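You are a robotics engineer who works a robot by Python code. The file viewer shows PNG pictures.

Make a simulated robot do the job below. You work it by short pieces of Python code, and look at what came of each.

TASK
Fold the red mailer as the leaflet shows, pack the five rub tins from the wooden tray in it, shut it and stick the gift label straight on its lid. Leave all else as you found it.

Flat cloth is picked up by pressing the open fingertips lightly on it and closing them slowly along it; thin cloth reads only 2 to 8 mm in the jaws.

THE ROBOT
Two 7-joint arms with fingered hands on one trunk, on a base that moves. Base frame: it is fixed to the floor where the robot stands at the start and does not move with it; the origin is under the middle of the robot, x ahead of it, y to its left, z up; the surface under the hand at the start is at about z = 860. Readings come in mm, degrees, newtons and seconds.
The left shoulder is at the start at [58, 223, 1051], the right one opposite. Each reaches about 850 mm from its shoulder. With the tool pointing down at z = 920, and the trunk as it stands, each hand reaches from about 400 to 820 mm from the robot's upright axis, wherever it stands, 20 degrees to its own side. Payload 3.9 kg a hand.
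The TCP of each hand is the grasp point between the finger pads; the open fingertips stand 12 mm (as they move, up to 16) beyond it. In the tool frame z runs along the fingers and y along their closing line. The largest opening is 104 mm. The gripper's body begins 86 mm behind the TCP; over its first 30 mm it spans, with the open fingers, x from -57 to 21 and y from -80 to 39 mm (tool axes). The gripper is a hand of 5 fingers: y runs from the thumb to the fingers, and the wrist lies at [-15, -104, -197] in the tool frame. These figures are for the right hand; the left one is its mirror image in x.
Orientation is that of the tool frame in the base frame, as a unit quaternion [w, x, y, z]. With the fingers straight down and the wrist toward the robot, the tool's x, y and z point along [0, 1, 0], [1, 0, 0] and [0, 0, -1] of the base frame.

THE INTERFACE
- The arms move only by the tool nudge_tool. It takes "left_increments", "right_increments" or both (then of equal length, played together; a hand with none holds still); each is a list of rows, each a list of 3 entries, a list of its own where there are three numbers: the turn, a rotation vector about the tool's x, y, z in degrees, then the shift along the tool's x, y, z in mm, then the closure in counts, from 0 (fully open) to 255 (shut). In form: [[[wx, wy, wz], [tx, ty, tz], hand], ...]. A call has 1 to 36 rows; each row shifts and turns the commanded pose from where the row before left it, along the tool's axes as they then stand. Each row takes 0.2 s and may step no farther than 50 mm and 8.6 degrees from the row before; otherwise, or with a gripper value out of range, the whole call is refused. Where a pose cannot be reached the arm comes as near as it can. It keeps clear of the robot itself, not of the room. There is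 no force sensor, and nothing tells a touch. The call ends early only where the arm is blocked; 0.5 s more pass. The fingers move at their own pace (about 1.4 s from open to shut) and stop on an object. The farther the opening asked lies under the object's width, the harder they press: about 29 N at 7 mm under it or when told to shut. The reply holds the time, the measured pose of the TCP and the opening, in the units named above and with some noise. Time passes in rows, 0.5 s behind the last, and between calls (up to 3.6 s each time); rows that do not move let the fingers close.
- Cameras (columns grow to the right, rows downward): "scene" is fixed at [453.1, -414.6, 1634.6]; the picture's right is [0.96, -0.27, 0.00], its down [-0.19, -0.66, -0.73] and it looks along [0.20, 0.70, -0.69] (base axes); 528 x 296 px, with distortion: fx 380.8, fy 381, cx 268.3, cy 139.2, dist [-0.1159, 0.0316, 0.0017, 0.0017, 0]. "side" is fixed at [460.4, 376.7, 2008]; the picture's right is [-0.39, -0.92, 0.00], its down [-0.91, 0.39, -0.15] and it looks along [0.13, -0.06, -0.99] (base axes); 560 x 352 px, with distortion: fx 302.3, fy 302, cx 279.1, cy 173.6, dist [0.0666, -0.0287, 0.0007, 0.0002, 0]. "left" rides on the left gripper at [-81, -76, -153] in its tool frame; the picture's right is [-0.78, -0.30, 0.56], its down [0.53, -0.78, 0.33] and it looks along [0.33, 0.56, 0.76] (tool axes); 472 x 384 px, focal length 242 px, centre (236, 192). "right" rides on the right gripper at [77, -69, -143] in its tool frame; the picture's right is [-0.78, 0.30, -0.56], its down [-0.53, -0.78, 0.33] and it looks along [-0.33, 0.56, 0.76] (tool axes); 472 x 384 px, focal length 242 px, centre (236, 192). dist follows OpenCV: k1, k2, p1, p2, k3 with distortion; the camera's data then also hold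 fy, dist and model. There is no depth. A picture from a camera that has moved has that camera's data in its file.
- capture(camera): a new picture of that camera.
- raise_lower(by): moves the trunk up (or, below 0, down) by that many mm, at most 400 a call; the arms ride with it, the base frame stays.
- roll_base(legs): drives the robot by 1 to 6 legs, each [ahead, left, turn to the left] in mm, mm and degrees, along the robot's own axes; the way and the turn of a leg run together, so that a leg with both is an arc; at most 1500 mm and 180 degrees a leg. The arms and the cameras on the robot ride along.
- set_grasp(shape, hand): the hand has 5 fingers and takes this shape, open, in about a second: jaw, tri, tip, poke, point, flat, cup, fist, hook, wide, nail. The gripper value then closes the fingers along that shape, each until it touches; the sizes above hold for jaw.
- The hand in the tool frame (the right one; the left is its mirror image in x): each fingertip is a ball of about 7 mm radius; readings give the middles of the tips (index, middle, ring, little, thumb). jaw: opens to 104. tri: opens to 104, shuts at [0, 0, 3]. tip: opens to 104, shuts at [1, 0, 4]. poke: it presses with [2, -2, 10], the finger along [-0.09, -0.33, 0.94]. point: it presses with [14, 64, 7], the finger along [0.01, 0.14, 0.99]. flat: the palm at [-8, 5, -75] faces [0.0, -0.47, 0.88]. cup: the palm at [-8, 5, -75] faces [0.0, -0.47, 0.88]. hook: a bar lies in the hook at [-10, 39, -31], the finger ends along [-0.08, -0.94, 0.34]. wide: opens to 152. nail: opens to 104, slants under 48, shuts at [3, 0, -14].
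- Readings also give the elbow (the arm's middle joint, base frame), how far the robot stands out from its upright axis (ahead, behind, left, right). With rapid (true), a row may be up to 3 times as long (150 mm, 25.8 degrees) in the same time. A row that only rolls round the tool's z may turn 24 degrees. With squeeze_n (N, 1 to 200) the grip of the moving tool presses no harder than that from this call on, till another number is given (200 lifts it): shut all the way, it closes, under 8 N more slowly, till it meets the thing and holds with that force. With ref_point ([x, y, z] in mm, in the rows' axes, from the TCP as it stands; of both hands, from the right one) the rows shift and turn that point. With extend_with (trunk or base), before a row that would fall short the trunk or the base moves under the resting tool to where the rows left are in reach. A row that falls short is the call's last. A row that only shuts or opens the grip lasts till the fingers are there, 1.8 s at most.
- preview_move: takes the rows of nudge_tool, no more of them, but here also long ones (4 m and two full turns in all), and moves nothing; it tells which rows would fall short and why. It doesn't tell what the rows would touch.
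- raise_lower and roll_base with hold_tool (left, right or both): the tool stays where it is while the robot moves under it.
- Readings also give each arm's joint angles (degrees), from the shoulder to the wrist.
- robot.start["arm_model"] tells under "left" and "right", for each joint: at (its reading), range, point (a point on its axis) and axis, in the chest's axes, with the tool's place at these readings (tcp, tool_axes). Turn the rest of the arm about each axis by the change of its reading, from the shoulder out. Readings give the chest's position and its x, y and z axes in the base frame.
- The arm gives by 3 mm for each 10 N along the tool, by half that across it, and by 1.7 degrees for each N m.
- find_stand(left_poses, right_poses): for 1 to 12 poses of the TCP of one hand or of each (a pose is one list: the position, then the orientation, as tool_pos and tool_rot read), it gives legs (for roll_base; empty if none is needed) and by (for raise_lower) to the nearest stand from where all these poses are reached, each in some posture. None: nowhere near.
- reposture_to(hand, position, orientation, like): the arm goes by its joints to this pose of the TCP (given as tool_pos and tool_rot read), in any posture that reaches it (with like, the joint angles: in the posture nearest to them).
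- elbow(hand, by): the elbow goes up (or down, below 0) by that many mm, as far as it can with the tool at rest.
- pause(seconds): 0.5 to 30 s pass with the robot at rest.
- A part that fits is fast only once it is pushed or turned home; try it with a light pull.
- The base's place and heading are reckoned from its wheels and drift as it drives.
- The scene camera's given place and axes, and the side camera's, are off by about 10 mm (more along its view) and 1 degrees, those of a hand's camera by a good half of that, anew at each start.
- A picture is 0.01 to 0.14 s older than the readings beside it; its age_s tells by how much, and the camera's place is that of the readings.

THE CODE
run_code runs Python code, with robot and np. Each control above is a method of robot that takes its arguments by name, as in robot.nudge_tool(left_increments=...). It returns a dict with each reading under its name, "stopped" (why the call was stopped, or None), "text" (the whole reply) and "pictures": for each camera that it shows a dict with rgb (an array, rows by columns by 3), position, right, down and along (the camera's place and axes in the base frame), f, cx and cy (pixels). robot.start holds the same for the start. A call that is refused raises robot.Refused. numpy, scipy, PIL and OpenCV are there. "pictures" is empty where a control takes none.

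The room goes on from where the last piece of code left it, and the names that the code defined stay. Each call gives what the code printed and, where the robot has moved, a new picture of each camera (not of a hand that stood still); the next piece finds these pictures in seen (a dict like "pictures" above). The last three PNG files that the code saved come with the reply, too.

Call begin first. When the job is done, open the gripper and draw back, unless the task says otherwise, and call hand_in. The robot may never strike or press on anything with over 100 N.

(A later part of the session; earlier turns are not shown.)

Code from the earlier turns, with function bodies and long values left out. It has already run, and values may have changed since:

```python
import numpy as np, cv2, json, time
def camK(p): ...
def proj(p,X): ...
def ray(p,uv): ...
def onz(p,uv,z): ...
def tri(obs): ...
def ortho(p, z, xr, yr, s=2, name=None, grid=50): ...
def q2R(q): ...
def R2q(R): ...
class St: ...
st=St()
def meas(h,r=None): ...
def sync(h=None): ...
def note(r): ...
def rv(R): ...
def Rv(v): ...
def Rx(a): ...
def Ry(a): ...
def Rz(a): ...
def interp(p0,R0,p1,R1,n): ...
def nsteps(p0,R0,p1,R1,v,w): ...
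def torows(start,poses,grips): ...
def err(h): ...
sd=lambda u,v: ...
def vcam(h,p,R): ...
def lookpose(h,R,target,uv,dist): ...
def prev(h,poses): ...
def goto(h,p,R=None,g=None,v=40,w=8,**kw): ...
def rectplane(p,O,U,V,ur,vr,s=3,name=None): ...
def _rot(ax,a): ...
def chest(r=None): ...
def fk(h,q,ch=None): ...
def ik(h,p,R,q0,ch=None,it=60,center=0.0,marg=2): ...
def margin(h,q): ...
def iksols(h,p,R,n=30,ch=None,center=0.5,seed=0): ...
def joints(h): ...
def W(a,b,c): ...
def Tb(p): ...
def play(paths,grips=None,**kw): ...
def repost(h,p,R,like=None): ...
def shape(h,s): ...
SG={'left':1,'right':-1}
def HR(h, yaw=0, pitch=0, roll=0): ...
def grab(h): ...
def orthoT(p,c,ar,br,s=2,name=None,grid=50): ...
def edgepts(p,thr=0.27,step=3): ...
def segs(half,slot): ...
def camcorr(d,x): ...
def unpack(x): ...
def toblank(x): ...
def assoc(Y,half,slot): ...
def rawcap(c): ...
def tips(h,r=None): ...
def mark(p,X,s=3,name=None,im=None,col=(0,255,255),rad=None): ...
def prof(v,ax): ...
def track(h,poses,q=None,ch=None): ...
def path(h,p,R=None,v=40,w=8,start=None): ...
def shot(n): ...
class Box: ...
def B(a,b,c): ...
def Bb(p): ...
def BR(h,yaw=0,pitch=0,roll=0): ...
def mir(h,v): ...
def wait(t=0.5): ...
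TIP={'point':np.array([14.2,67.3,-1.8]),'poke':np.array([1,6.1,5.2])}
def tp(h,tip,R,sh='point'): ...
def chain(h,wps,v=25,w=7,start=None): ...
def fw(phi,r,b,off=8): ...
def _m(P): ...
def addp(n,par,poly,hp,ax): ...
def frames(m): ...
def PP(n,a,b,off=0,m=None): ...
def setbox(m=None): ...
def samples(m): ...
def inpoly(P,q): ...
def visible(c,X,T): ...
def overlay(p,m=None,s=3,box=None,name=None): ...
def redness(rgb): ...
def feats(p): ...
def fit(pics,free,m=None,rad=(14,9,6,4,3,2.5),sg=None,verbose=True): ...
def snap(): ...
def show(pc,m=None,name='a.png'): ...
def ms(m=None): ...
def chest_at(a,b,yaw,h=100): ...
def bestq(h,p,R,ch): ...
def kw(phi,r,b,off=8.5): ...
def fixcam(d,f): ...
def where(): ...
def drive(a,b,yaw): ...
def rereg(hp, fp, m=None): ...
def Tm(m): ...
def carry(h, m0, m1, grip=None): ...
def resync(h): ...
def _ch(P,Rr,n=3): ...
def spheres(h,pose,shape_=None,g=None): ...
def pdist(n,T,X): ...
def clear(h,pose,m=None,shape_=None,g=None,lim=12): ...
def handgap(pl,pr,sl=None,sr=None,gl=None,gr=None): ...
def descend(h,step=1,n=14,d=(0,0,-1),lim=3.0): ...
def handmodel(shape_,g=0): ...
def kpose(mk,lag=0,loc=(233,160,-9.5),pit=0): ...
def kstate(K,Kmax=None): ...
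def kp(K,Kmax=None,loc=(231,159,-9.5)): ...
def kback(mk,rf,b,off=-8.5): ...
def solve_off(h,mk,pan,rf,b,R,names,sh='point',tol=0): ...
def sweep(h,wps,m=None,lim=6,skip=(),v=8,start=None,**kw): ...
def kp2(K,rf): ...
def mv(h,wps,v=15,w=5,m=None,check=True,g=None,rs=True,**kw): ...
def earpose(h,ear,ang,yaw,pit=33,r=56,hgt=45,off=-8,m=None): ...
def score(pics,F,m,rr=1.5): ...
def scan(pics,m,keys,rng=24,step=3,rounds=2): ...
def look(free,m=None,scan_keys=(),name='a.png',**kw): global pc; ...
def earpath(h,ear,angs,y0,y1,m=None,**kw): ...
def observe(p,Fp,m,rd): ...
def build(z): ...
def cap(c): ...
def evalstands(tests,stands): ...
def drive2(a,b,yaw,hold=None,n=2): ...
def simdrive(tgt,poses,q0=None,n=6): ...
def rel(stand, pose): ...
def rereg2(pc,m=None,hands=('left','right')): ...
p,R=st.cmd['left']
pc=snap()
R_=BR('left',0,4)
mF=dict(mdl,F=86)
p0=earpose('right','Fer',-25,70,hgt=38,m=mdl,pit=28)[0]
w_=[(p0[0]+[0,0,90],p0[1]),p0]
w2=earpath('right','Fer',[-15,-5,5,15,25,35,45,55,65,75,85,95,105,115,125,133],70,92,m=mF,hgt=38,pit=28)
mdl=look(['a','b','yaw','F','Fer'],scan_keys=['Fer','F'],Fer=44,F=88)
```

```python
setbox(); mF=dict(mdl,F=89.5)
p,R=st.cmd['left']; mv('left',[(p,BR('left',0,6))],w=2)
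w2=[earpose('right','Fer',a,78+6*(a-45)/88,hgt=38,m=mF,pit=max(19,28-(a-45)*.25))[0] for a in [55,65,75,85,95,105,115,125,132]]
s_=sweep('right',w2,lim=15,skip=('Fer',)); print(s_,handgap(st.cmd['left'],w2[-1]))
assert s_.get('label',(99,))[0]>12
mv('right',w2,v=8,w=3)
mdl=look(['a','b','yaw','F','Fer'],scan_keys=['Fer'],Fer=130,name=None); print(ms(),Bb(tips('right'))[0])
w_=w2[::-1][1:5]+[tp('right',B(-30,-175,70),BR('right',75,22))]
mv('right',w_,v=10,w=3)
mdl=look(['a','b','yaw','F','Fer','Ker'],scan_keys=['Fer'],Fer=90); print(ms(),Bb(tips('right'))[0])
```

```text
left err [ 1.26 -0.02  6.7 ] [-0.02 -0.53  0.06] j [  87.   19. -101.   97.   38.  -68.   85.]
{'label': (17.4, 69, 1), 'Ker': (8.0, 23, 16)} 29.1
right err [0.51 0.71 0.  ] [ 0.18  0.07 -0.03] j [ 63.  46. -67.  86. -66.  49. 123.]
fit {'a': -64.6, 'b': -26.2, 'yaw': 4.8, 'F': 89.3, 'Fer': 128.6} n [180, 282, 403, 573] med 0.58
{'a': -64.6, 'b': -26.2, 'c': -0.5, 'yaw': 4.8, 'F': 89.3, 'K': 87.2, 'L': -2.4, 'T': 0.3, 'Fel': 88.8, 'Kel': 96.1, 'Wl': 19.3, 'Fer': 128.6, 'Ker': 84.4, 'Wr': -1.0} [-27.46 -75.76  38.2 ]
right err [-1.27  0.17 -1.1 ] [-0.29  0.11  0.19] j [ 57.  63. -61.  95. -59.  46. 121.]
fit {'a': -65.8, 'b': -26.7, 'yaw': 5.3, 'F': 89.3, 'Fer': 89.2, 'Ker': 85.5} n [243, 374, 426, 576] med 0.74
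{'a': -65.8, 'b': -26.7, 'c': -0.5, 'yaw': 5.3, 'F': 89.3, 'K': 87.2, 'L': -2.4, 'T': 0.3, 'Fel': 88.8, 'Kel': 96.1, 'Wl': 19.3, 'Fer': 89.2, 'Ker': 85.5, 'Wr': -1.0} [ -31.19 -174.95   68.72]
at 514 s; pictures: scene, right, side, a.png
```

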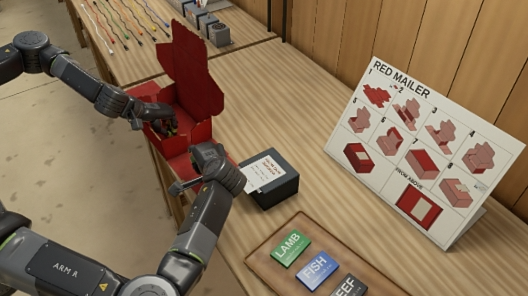

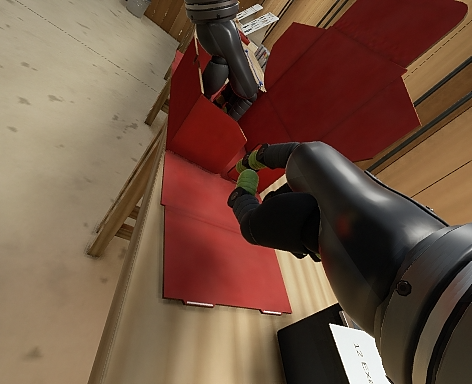

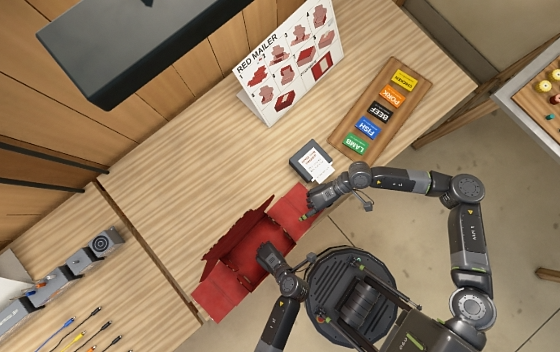

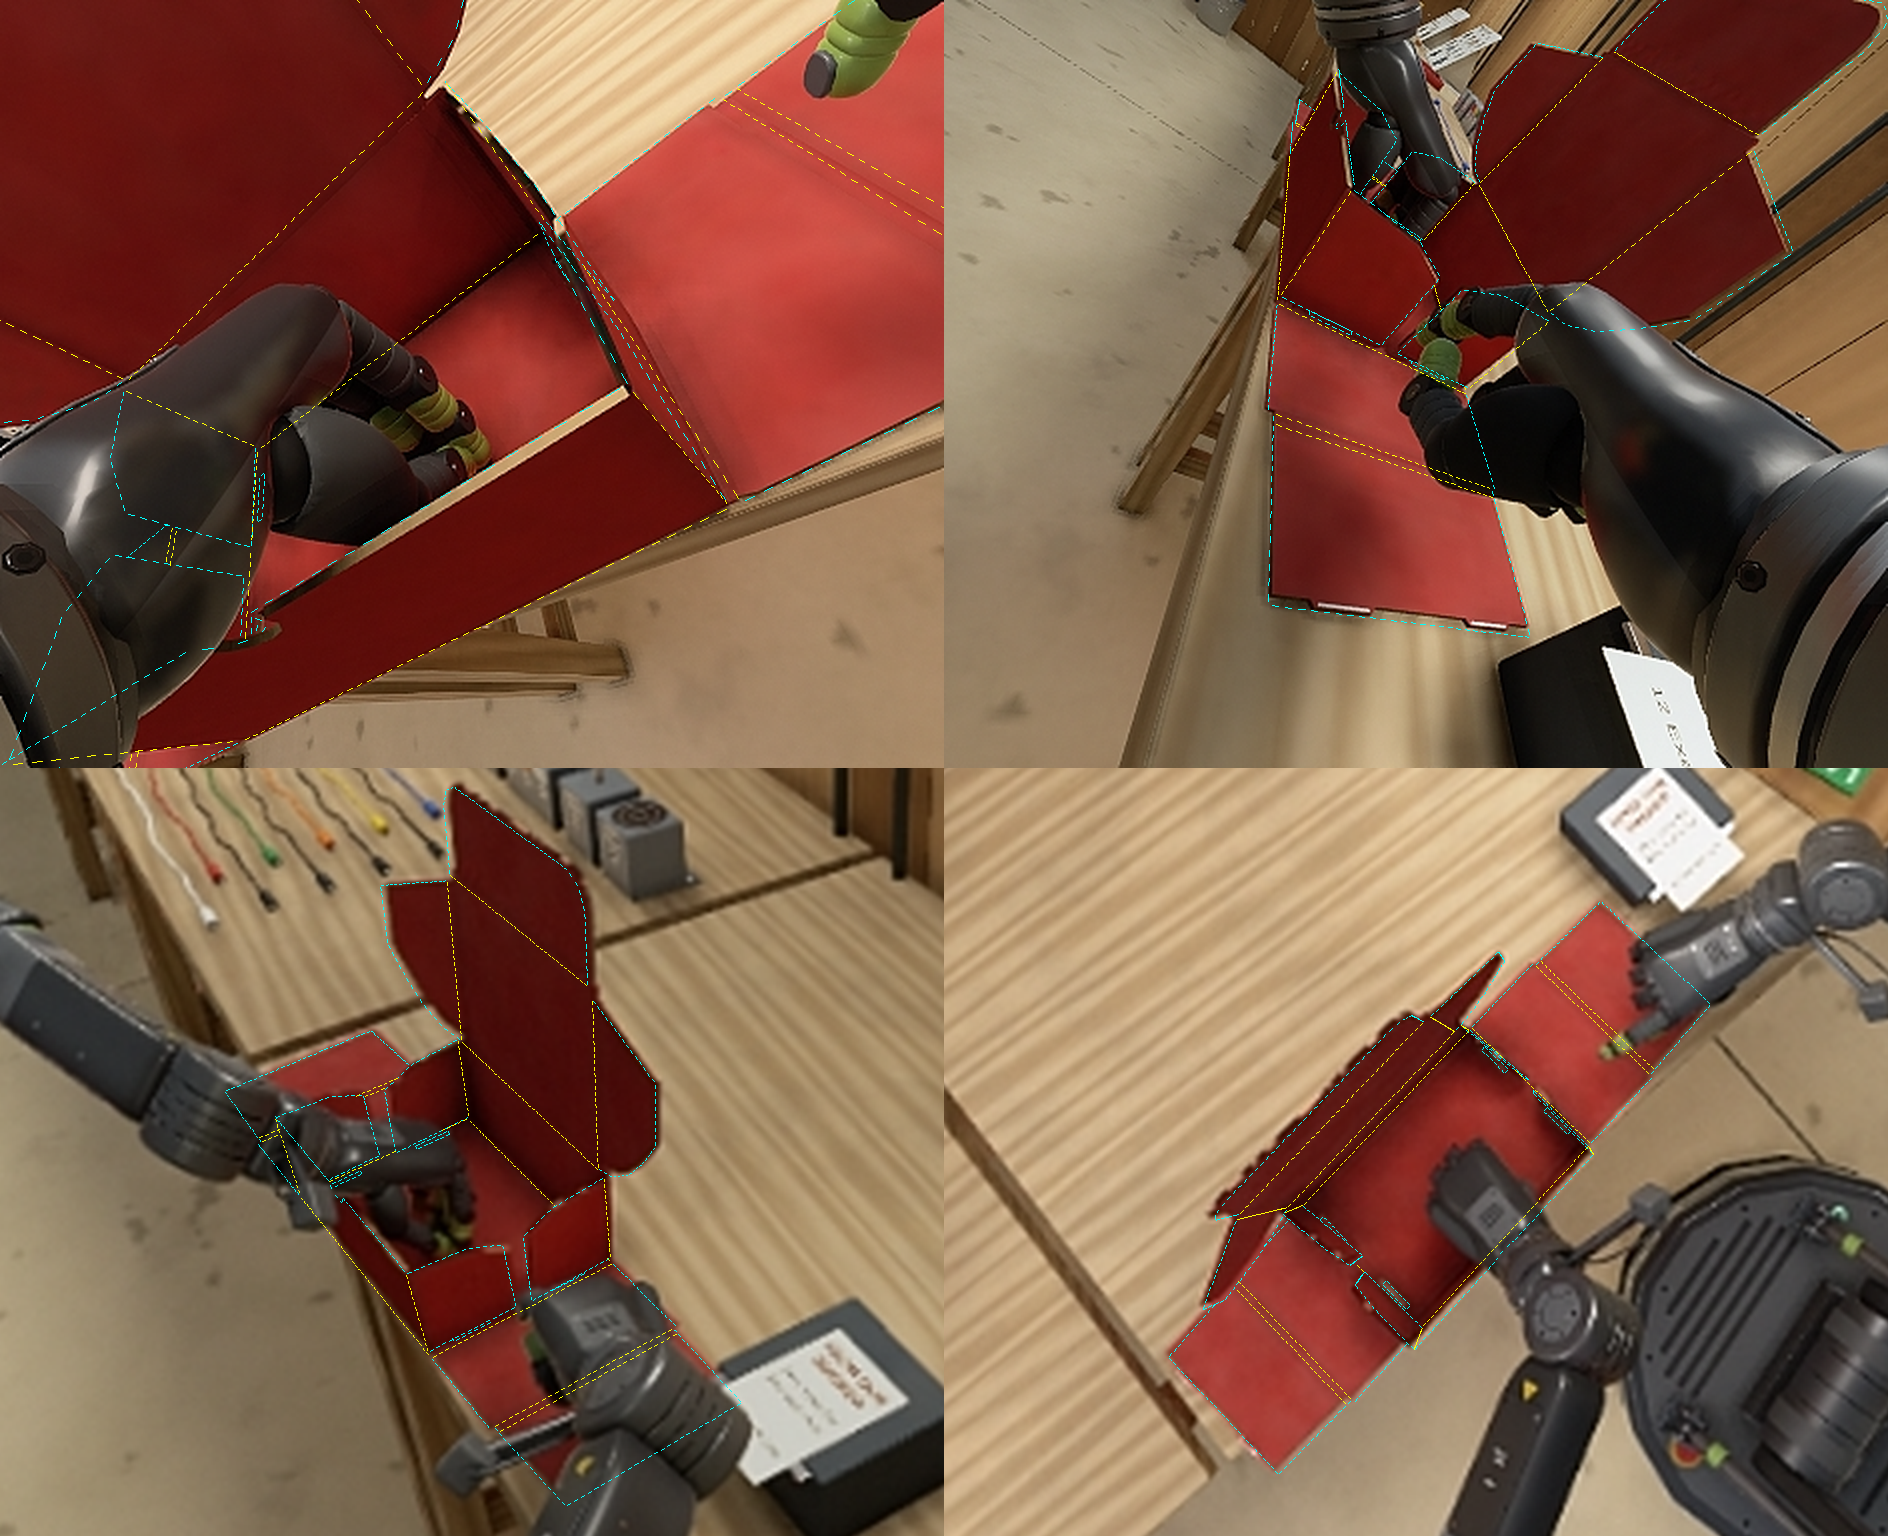

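```python
setbox()
mP=dict(mdl,K=78,L=-2.5)
# holder candidates
for yaw in [15,25]:
  for a in [30,35,40]:
    for pit in [4,10]:
        print(yaw,a,pit,clear('right',(B(a,-25,11),BR('right',yaw,pit)),dict(mP,Sl=90,Rl=45,Il=20),shape_='jaw',g=255,lim=14))
def sidelift(h,S_,yaw,pit,a,r=68,m=None,tol=0):
    n='l' if h=='left' else 'r'; mk=dict(m or mdl); mk['S'+n]=S_; R=BR(h,yaw,pit)
    for off in np.arange(-45,-5,.5):
        po=tp(h,PP('S'+n,a,SG[h]*(110+r),off,mk),R); c=clear(h,po,mk,shape_='point',lim=10)
        if any(c[k+n][0]<=tol for k in 'SRI' if k+n in c): break
    return po,off,c
for S_,yaw,pit,a in [(0,15,50,-63),(10,15,50,-62),(20,20,48,-58),(30,25,46,-55),(45,35,42,-50),(60,45,38,-45),(75,50,35,-40),(90,55,33,-40)]:
    po,off,c=sidelift('left',S_,yaw,pit,a,m=mP); print(S_,off,Bb(po[0]+po[1]@mir('left',TIP['point'])),c)
```

```text
15 30 4 {'base': (-1.0, 9), 'table': (1.9, 9)}
15 30 10 {'base': (-1.7, 9), 'table': (1.2, 9)}
15 35 4 {'base': (-1.0, 9), 'K': (11.2, 33), 'table': (1.9, 9)}
15 35 10 {'base': (-1.7, 9), 'table': (1.2, 9)}
15 40 4 {'base': (-1.0, 9), 'K': (6.3, 33), 'L': (10.1, 41), 'table': (1.9, 9)}
15 40 10 {'base': (-1.7, 9), 'K': (10.8, 33), 'Il': (13.5, 80), 'table': (1.2, 9)}
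25 30 4 {'base': (-1.0, 9), 'K': (10.7, 43), 'L': (13.7, 41), 'table': (1.9, 9)}
25 30 10 {'base': (-1.7, 9), 'table': (1.2, 9)}
25 35 4 {'base': (-1.0, 9), 'K': (5.8, 43), 'L': (8.8, 41), 'table': (1.9, 9)}
25 35 10 {'base': (-1.7, 9), 'K': (10.5, 43), 'table': (1.2, 9)}
25 40 4 {'base': (-1.0, 9), 'K': (0.9, 43), 'L': (3.9, 41), 'table': (1.9, 9)}
25 40 10 {'base': (-1.7, 9), 'K': (5.6, 43), 'L': (11.1, 41), 'table': (1.2, 9)}
0 -17.5 [-63. 178. -18.] {'Sl': (-0.2, 6), 'Rl': (5.1, 6), 'Il': (9.8, 6)}
10 -17.0 [-62.   179.92  -5.43] {'Sl': (-0.1, 6), 'Rl': (4.0, 6), 'Il': (8.5, 6)}
20 -17.0 [-58.   179.71   6.78] {'Sl': (-0.3, 5), 'Rl': (1.7, 5), 'Il': (4.1, 5)}
30 -16.0 [-55.   176.89  19.64] {'Sl': (-0.0, 5), 'Rl': (0.5, 5), 'Il': (1.6, 5)}
45 -11.0 [-50.   165.86  39.81] {'Sl': (-0.4, 6), 'Rl': (-0.3, 6), 'Il': (-0.0, 5)}
60 -8.0 [-45.   150.93  54.39] {'Sl': (-0.4, 9), 'Rl': (0.7, 6), 'Il': (2.1, 6)}
75 -8.0 [-40.   135.33  63.11] {'Sl': (-0.4, 9), 'Rl': (3.7, 7), 'Il': (5.6, 6)}
90 -8.0 [-40.  118.   67.5] {'Fel': (1.9, 9), 'Sl': (-0.4, 9), 'Rl': (6.2, 8), 'Il': (9.4, 7)}
at 514 s; pictures: none, as the robot has not moved
```

```python
def rollpose(h,S_,phi,rf=48,ht=55,pmax=55,Dfree=80,a0=-15,m=None,offt=9.5,offf=8.5):
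    n='l' if h=='left' else 'r'; s=SG[h]; mk=dict(m or mdl); mk.update({'S'+n:S_,'R'+n:phi/2,'I'+n:phi/2})
    Pf=Bb(PP('I'+n,a0,s*(198+rf),-offf,mk)); Pt=Bb(PP('S'+n,a0,s*(110+ht),-offt,mk))
    d=Pf-Pt; din=-s*d[1]; pit=np.degrees(np.arctan2(d[2],din)); D=np.hypot(din,d[2])
    if pit>pmax: pit=pmax; D=Dfree
    R=BR(h,90,pit); g=np.clip((119-D)/104*255,0,255)
    p=B(*Pf)-R@np.array([0,D/2,3.5])
    return (p,R),int(round(g)),mk,round(pit,1),round(D,1)
for S_,phi,ht in [(50,0,55),(70,20,55),(90,40,55),(90,60,60),(90,90,60),(90,115,55),(90,135,48),(90,160,38),(90,180,32)]:
    po,g,mk,pit,D=rollpose('left',S_,phi,ht=ht,m=mP)
    print(S_,phi,g,pit,D,Bb(po[0]),clear('left',po,mk,shape_='jaw',g=g,lim=8),handgap(po,(B(38,-25,11),BR('right',20,6)),'jaw','jaw',g,255))
hold=('right',(B(38,-25,8),BR('right',20,6)))
tA=[('left',sidelift('left',*x,m=mP)[0]) for x in [(0,15,50,-63),(45,35,42,-50),(90,55,33,-40)]]+[hold]
tB=[('left',rollpose('left',S_,phi,ht=ht,m=mP)[0]) for S_,phi,ht in [(50,0,55),(90,90,60),(90,180,32)]]+[hold]
evalstands(tA,[(-700,0,0),(-750,0,0),(-700,100,-10),(-750,50,-5),(-720,-50,5),(-680,0,5)])
evalstands(tB,[(-600,100,-8),(-600,150,-15),(-560,200,-25),(-640,150,-15),(-680,100,-10),(-620,250,-30)])
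```

```text
50 0 96 55 80 [-15.   229.74  67.46] {'Il': (0.5, 29)} 175.5
70 20 96 55 80 [-15.   173.4   99.71] {'Il': (0.0, 29)} 116.0
90 40 96 55 80 [-15.   109.42  98.61] {'Il': (-0.4, 29)} 63.4
90 60 103 49.6 76.9 [-15.    97.26  91.05] {'Fel': (3.5, 9), 'Sl': (1.8, 9), 'Il': (-0.5, 29)} 58.8
90 90 118 29.4 70.8 [-15.    90.35  79.92] {'Fel': (3.3, 9), 'Sl': (1.6, 9), 'Il': (-0.6, 29)} 57.5
90 115 135 16.0 64.1 [-15.    89.64  66.69] {'Fel': (3.0, 9), 'Sl': (1.3, 9), 'Rl': (5.9, 6), 'Il': (-0.7, 29)} 52.4
90 135 155 8.6 55.6 [-15.    92.53  55.14] {'Fel': (3.0, 9), 'Sl': (1.3, 9), 'Rl': (6.4, 5), 'Il': (-0.5, 29)} 48.9
90 160 194 4.1 39.9 [-15.    99.84  42.41] {'Fel': (2.9, 9), 'Sl': (1.1, 9), 'Il': (-0.5, 29)} 53.9
90 180 233 4.8 24.1 [-15.   107.79  35.99] {'Fel': (2.8, 9), 'Kel': (-5.1, 39), 'Sl': (1.1, 9), 'Rl': (4.0, 44), 'Il': (-1.8, 49)} 62.7
(-700, 0, 0) [(40, 104), (37, 107), (48, 96), (40, 62)]
(-750, 0, 0) [(46, 95), (47, 97), (61, 83), (29, 38)]
(-700, 100, -10) [(37, 107), (28, 116), (38, 106), (34, 49)]
(-750, 50, -5) [(46, 98), (42, 102), (54, 90), (24, 27)]
(-720, -50, 5) [(47, 97), (47, 97), (61, 83), (38, 57)]
(-680, 0, 5) [(40, 104), (36, 108), (48, 96), (51, 76)]
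(-600, 100, -8) [(37, 85), (52, 92), (54, 90), (54, 87)]
(-600, 150, -15) [(43, 94), (47, 97), (51, 93), (49, 79)]
(-560, 200, -25) [(33, 111), (33, 111), (37, 107), (44, 77)]
(-640, 150, -15) [(40, 84), (57, 87), (54, 83), (42, 66)]
(-680, 100, -10) [(31, 64), (50, 71), (48, 68), (38, 58)]
(-620, 250, -30) [(42, 102), (46, 98), (51, 93), (26, 40)]
at 514 s; pictures: none, as the robot has not moved
```

```python
seqA=[sidelift('left',*x,m=mP)[0] for x in [(0,15,50,-63),(20,20,48,-58),(45,35,42,-50),(60,45,38,-45),(90,55,33,-40)]]
seqB=[rollpose('left',S_,phi,ht=ht,m=mP)[0] for S_,phi,ht in [(50,0,55),(70,20,55),(90,40,55),(90,90,60),(90,135,48),(90,180,32)]]
full=chain('left',seqA[1:]+seqB,v=30,start=seqA[0])
for stand in [(-660,30,0),(-640,50,-3),(-660,80,-8)]:
    ch=chest_at(*stand); print(stand,'right',bestq('right',*hold[1],ch).round())
    for q in iksols('left',*seqA[0],n=20,ch=ch)[:5]:
        w_,mm,qe=track('left',full,q,ch); print('  ',q.round(),round(float(w_),1),round(mm),qe.round())
```

```text
(-660, 30, 0) right [ 70.  26. -71.  77.  50. -54.  27.]
   [ 16.  42. -59. 110. -63. -47. 101.] 0.0 28 [ 87.  26. -93.  65. -58.  56. 122.]
   [  5.  35. -44. 110. 116.  37. -87.] 0.1 23 [ 68.  21. -55.  65.  90. -74. -52.]
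   [-12.   0.  -7. 110.  22.  -9. -23.] 0.0 22 [ 68.  21. -55.  65.  90. -74. -52.]
   [ -12.  -12.    3.  110. -123.   17.  113.] 0.0 12 [ 86.  26. -90.  65. -60.  57. 122.]
(-640, 50, -3) right [ 70.  27. -72.  81.  50. -54.  27.]
   [ 15.  43. -63. 113. -64. -55. 101.] 0.0 23 [ 89.  31. -97.  75. -58.  50. 128.]
   [ -2.  33. -40. 113. 113.  38. -89.] 0.1 22 [ 65.  26. -55.  75.  88. -73. -45.]
   [-17.  -3.  -5. 113.  20.  -7. -25.] 0.0 23 [ 65.  26. -55.  75.  88. -73. -45.]
   [ -17.  -13.    2.  113. -121.   15.  110.] 0.0 10 [ 87.  31. -94.  75. -62.  51. 129.]
(-660, 80, -8) right [ 71.  20. -71.  69.  57. -51.  15.]
   [ 11.  40. -57. 112. -63. -56.  97.] 0.0 23 [ 90.  32. -98.  73. -58.  48. 130.]
   [ -2.  29. -37. 112. 113.  41. -92.] 0.1 18 [ 65.  27. -52.  74.  86. -72. -43.]
   [-16.  -8.  -3. 112.  10.  -7. -19.] 0.0 23 [ 65.  27. -52.  74.  86. -72. -43.]
   [ -16.  -18.    4.  112. -124.   13.  109.] 0.0 6 [ 87.  33. -93.  73. -63.  50. 131.]
at 514 s; pictures: none, as the robot has not moved
```

```python
p,R=st.cmd['left']
mv('left',[(p,BR('left',0,2))],w=2)
mv('left',[(B(-28,-25,22),BR('left',0,2)),(B(-15,-25,60),BR('left',0,5)),(B(-25,-25,140),BR('left',0,10))],v=14,w=3)
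mv('right',[tp('right',B(-30,-190,150),BR('right',78,22))],v=18)
print(spheres('left',st.cmd['left'])[0][:,2].min()-862, min(spheres('right',st.cmd['right'])[0][:,2]-spheres('right',st.cmd['right'])[1])-862)
w=where(); drive2(-930,w[1],w[2],None,1)
stand=(-660,30,0)
PLl=tp('left',B(-170,185,0),BR('left',15,50)); PRr=(B(-20,-25,150),BR('right',20,10))
ch=chest_at(*stand)
ql=ik('left',*PLl,[16,42,-59,110,-63,-47,101],ch,center=.3)[0]; qr=ik('right',*PRr,[70,26,-71,77,50,-54,27],ch,center=.3)[0]; print(ql,qr)
print(Tb(rel(stand,PLl)[0]),Tb(rel(stand,PRr)[0]))
repost('left',*rel(stand,PLl),like=ql)
repost('right',*rel(stand,PRr),like=qr)
shape('left','point'); shape('right','jaw')
play({'right':[st.cmd['right']]},{'right':255}); print(st.last['right_fingertips'])
```

```text
left err [1.96 0.68 8.1 ] [ 0.12 -0.54 -0.04] j [  88.   18. -100.   95.   44.  -68.   81.]
left err [-0.39 -0.09 -0.1 ] [-0.04  0.07 -0.13] j [100.  21. -94. 103.  50. -76.  80.]
right err [1.3 0.3 0.9] [ 0.12  0.   -0.01] j [ 66.  65. -58.  94. -56.  57. 126.]
135.65639131962791 143.0
stand [-937.05 -169.6    14.1 ] []
[ -2.34  46.05 -55.67 125.05 -72.57 -53.1   97.24] [ 82.04  35.92 -69.64  99.47  55.52 -66.79  37.92]
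[-610.09   49.13  -46.26] [-357.46 -110.08  152.  ]
left repost (array([-0.82, -0.15, -0.14]), array([ 0.09,  0.17, -0.06])) [ -3.9  44.6 -53.  125.2 -71.9 -51.2  95.2]
Traceback (most recent call last):
  File "code109", line 13, in <module>
    repost('right',*rel(stand,PRr),like=qr)
    ~~~~~~^^^^^^^^^^^^^^^^^^^^^^^^^^^^^^^^^
Refused: it found no way there; nothing moved
at 527 s; pictures: scene, right, left, side
```

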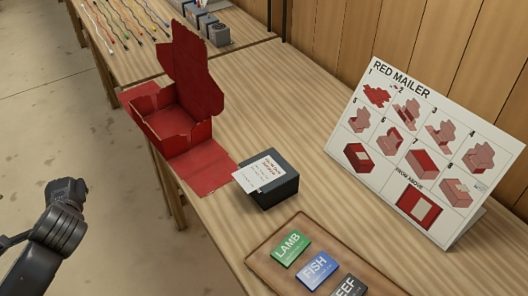

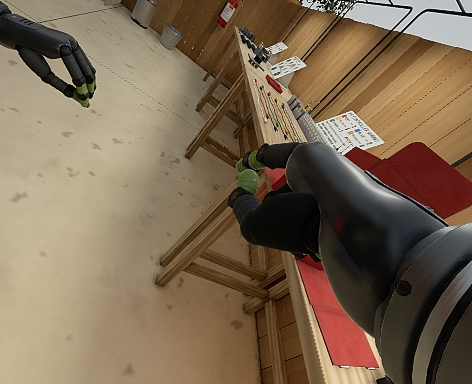

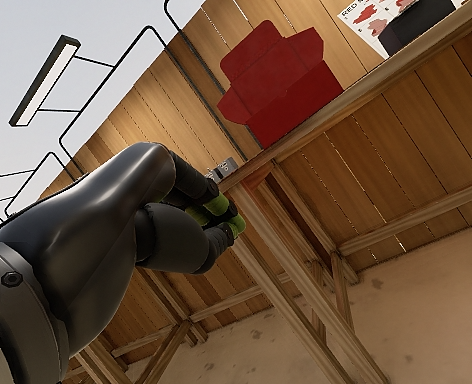

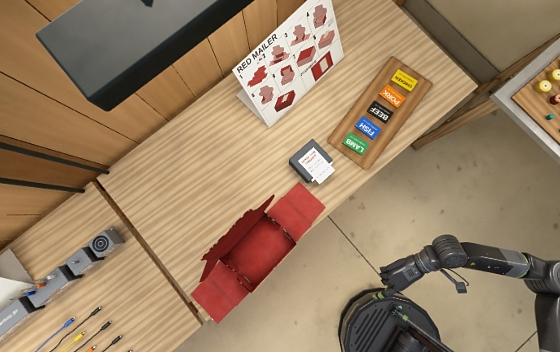

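```python
print(joints('right'))
tg=rel(stand,PRr)
ok=False
for pit,dz,da in [(45,0,0),(55,-40,0),(35,-60,-60),(60,-80,-40)]:
    mid=rel(stand,(B(-20+da,-60,150+dz),BR('right',30,pit)))
    q,a,b=ik('right',*mid,qr,center=.3); print(pit,q.round(),a)
    try:
        repost('right',*mid,like=q); ok=True; break
    except robot.Refused as e: print('refused',e)
if ok:
    print(track('right',chain('right',[tg])))
```

```text
[ 65.9  64.6 -57.9  94.  -55.9  57.2 125.4]
45 [ 57.  51. -58. 109.  30. -22.  41.] 0.00035345368008293093
right repost (array([ 1.09,  0.57, -0.7 ]), array([ 0.11, -0.04,  0.16])) [ 57.   51.7 -57.9 108.5  31.  -21.5  39.3]
(np.float64(0.0012992737926918506), 35.00435162524656, array([ 80.95,  35.33, -68.04,  98.3 ,  55.32, -67.17,  36.31]))
at 531 s; pictures: scene, right, side
```

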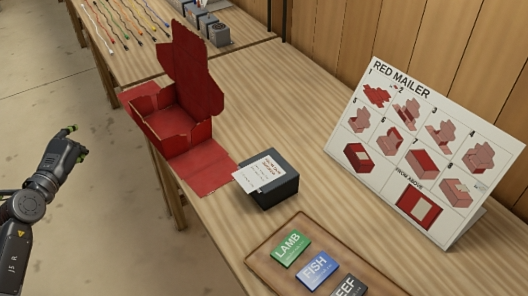

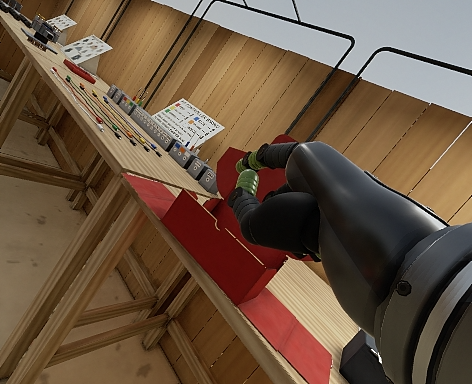

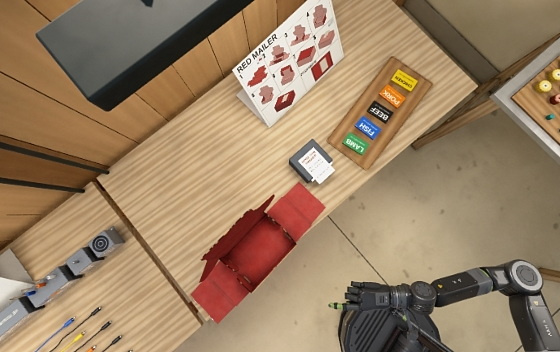

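```python
mv('right',[tg],v=30,w=7)
shape('left','point'); shape('right','jaw')
play({'right':[st.cmd['right']]},{'right':255}); print(st.last['right_fingertips'])
drive2(-920,30,0,None,1)
drive2(-710,30,0,None,1)
print(Bb(tips('left'))[0],Bb(meas('right')[0]))
pc=snap(); mdl=rereg2(pc); setbox()
mdl=look(['a','b','yaw','F','K','L','Kel','Fel','Ker','Fer','Wl']); setbox(); print(ms()); print(st.last['right_fingertips'])
```

```text
right err [1.04 0.51 1.5 ] [ 0.19  0.05 -0.09] j [ 81.  36. -68.  98.  56. -67.  36.]
left point [[-13.7, 63.7, -1.5], [10.0, -6.9, -55.5], [25.5, -10.6, -57.3], [38.2, -10.0, -60.0], [-18.6, 32.7, -27.0]] 0.0
right jaw [[5.7, 58.4, 2.6], [-11.2, 55.5, 3.3], [-28.1, 53.5, 0.4], [-43.2, 45.7, -13.1], [2.8, -51.7, 4.3]] 94.0
[[6.1, 2.7, 3.9], [-10.9, 3.9, 4.0], [-26.5, 4.3, 1.1], [-42.6, 57.4, -19.3], [0.0, -8.0, 2.9]]
stand [-916.07   31.46   -0.5 ] []
stand [-714.33   33.77    0.2 ] []
[-220.87  190.58   -1.96] [-69.95 -20.45 149.7 ]
fit {'a': -74.0, 'b': -18.4, 'yaw': 5.5} n [401, 468] med 0.74
fit {'a': -62.8, 'b': -26.0, 'yaw': 4.9} n [570, 593] med 0.26
fix [-7.83  2.18 -0.58]
fit {'a': -73.9, 'b': -18.2, 'yaw': 5.6, 'F': 88.5, 'K': 87.1, 'L': -2.5, 'Kel': 96.8, 'Fel': 85.2, 'Ker': 83.7, 'Fer': 84.9, 'Wl': 17.9} n [401, 478, 567, 594] med 0.49
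{'a': -73.9, 'b': -18.2, 'c': -0.5, 'yaw': 5.6, 'F': 88.5, 'K': 87.1, 'L': -2.5, 'T': 0.3, 'Fel': 85.2, 'Kel': 96.8, 'Wl': 17.9, 'Fer': 84.9, 'Ker': 83.7, 'Wr': -1.0}
[[6.9, -1.0, 2.0], [-9.4, 1.2, 2.6], [-27.0, 3.3, 1.5], [-42.3, 37.3, -12.5], [0.6, 9.0, -2.7]]
at 544 s; pictures: scene, right, left, side, a.png
```

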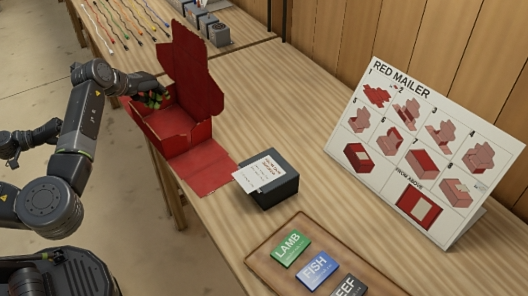

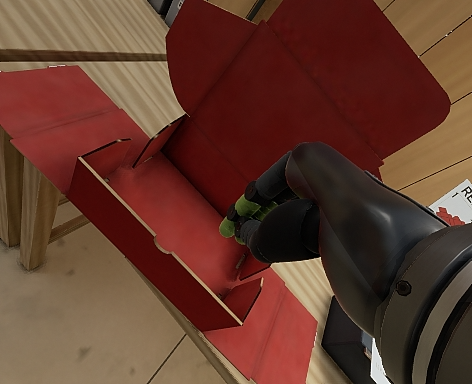

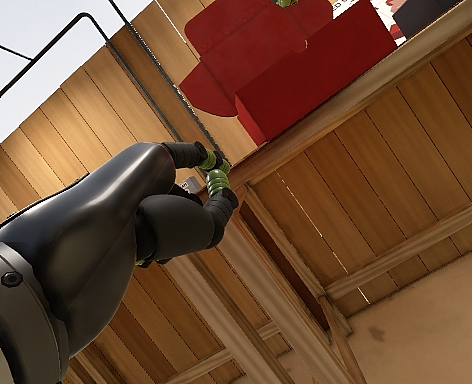

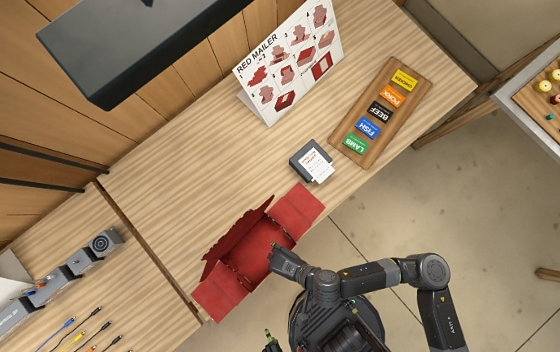

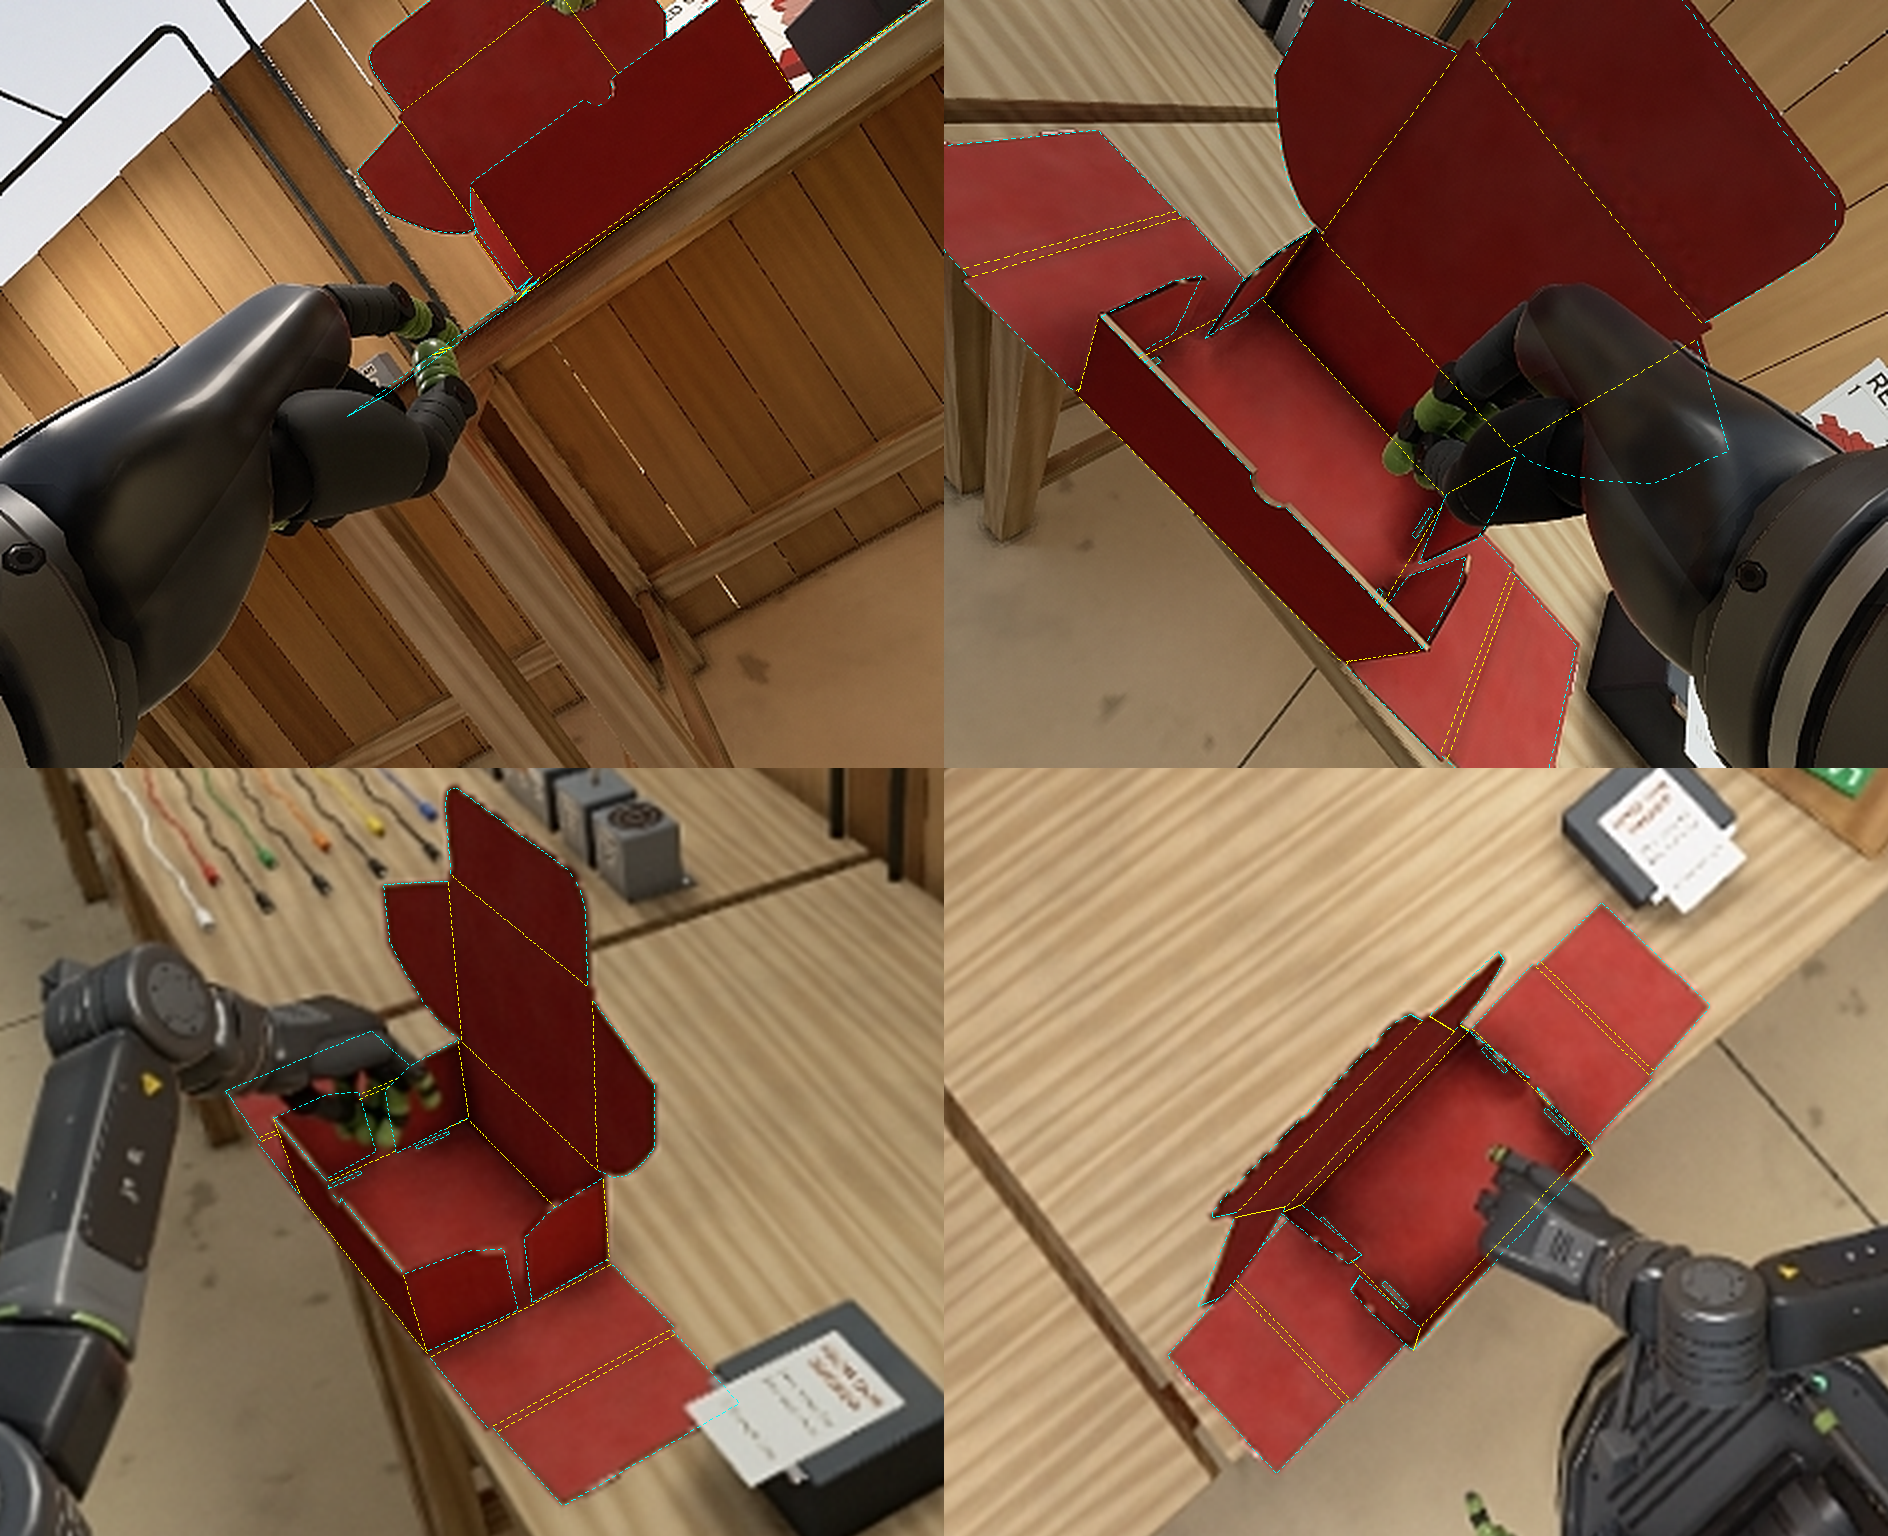

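```python
def shut(h,gs=(150,150,150,150,180,200,220,235,245,255,255,255)):
    play({h:[st.cmd[h]]*len(gs)},{h:list(gs)}); print(st.last[h+'_fingertips'],st.last[h+'_gripper_width'])
shut('right'); wait(1); print(st.last['right_fingertips'])
drive2(-668,33,0,None,1); print(st.last['right_fingertips'])
pc=snap(); mdl=rereg2(pc); setbox(); print(Bb(tips('left'))[0],Bb(meas('right')[0]))
```

```text
[[5.6, 6.2, 3.7], [-10.5, 3.5, 3.2], [-26.9, 4.4, 1.4], [-41.8, 6.3, -12.8], [-2.8, 3.1, -0.1]] 0.0
[[7.1, 3.3, 4.2], [-11.0, 4.0, 2.7], [-26.9, 4.4, 1.4], [-41.8, 6.3, -12.8], [-1.0, 5.9, -1.0]]
stand [-666.59   30.8     0.2 ] []
[[7.4, 1.4, 3.2], [-11.8, 3.9, 4.2], [-27.1, 3.3, -0.6], [-41.8, 6.3, -12.8], [-2.4, 9.3, -2.6]]
fit {'a': -71.6, 'b': -17.6, 'yaw': 5.6} n [352, 468] med 0.51
fit {'a': -74.4, 'b': -18.3, 'yaw': 5.6} n [551, 602] med 0.26
fix [-5.02  2.93 -0.56]
[-169.64  176.75    0.01] [-19.31 -33.5  150.6 ]
at 554 s; pictures: scene, right, left, side
```

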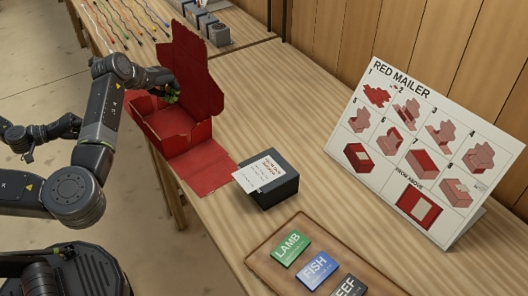

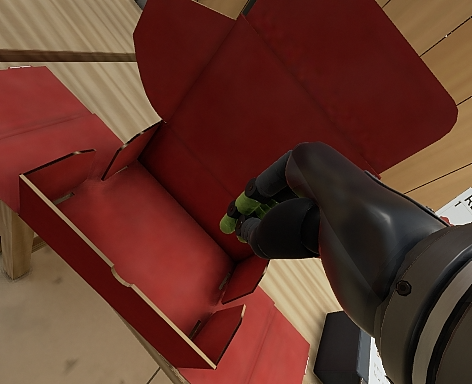

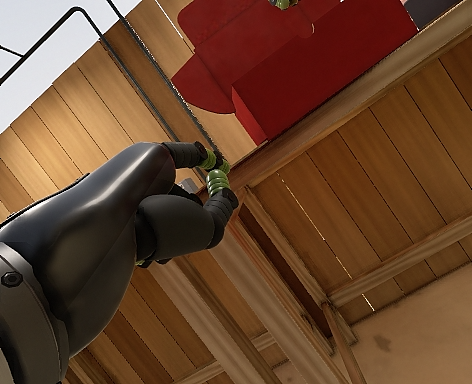

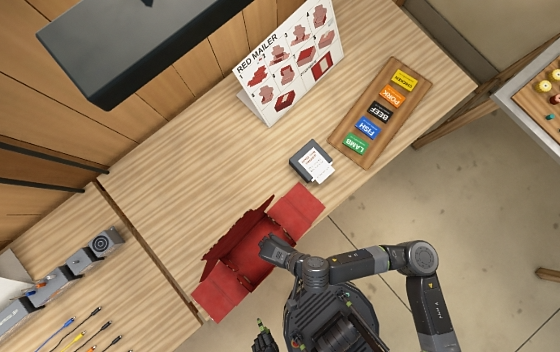

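```python
R_=BR('right',20,16)
w_=[(B(25,-25,60),R_),(B(39,-25,20),R_)]
print(sweep('right',w_,lim=8))
mv('right',w_,v=18,w=4)
mv('right',[(B(39,-25,6),R_)],v=4)
print(Bb(tips('right')))
mv('right',[(B(39,-25,5.5),BR('right',20,5))],w=2)
mdl=look(['a','b','yaw','K','L','Wl'],scan_keys=['K','L'],K=81); print(ms()); print(Bb(tips('right')))
print('flap',[Bb(PP('Wl',a,b,1.5)) for a,b in [(176,138.5),(195,154.7),(218.6,170.5)]])
```

```text
{'base': (6.5, 9, 18), 'K': (5.9, 43, 18), 'L': (7.8, 42, 18)}
right err [ 1.35 -0.18  0.4 ] [-0.2   0.28 -0.2 ] j [ 68.  30. -72.  83.  41. -46.  35.]
right err [0.75 0.22 4.3 ] [ 0.02 -0.07 -0.21] j [ 67.  29. -72.  82.  39. -44.  35.]
[[ 40.15 -18.9    7.57]
 [ 47.15 -33.49   9.09]
 [ 51.78 -49.57  11.81]
 [ 56.29 -63.56  24.37]
 [ 49.22 -22.65  14.87]]
right err [0.45 3.02 6.  ] [ 0.31 -0.72  0.09] j [ 72.  25. -73.  75.  52. -53.  27.]
fit {'a': -70.7, 'b': -17.1, 'yaw': 5.6, 'K': 80.7, 'L': -3.8, 'Wl': 17.7} n [355, 184, 425, 591] med 0.48
{'a': -70.7, 'b': -17.1, 'c': -0.5, 'yaw': 5.6, 'F': 88.5, 'K': 80.7, 'L': -3.8, 'T': 0.3, 'Fel': 85.2, 'Kel': 96.8, 'Wl': 17.7, 'Fer': 84.9, 'Ker': 83.7, 'Wr': -1.0}
[[ 40.45 -16.4    8.35]
 [ 48.23 -31.65   8.84]
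 [ 52.93 -46.74  12.55]
 [ 59.62 -59.88  25.06]
 [ 50.02 -21.17  15.26]]
flap [array([ 80.67, 136.64, 101.92]), array([ 80.17, 152.07, 121.54]), array([ 80.83, 167.12, 145.62])]
at 558 s; pictures: scene, right, side, a.png
```

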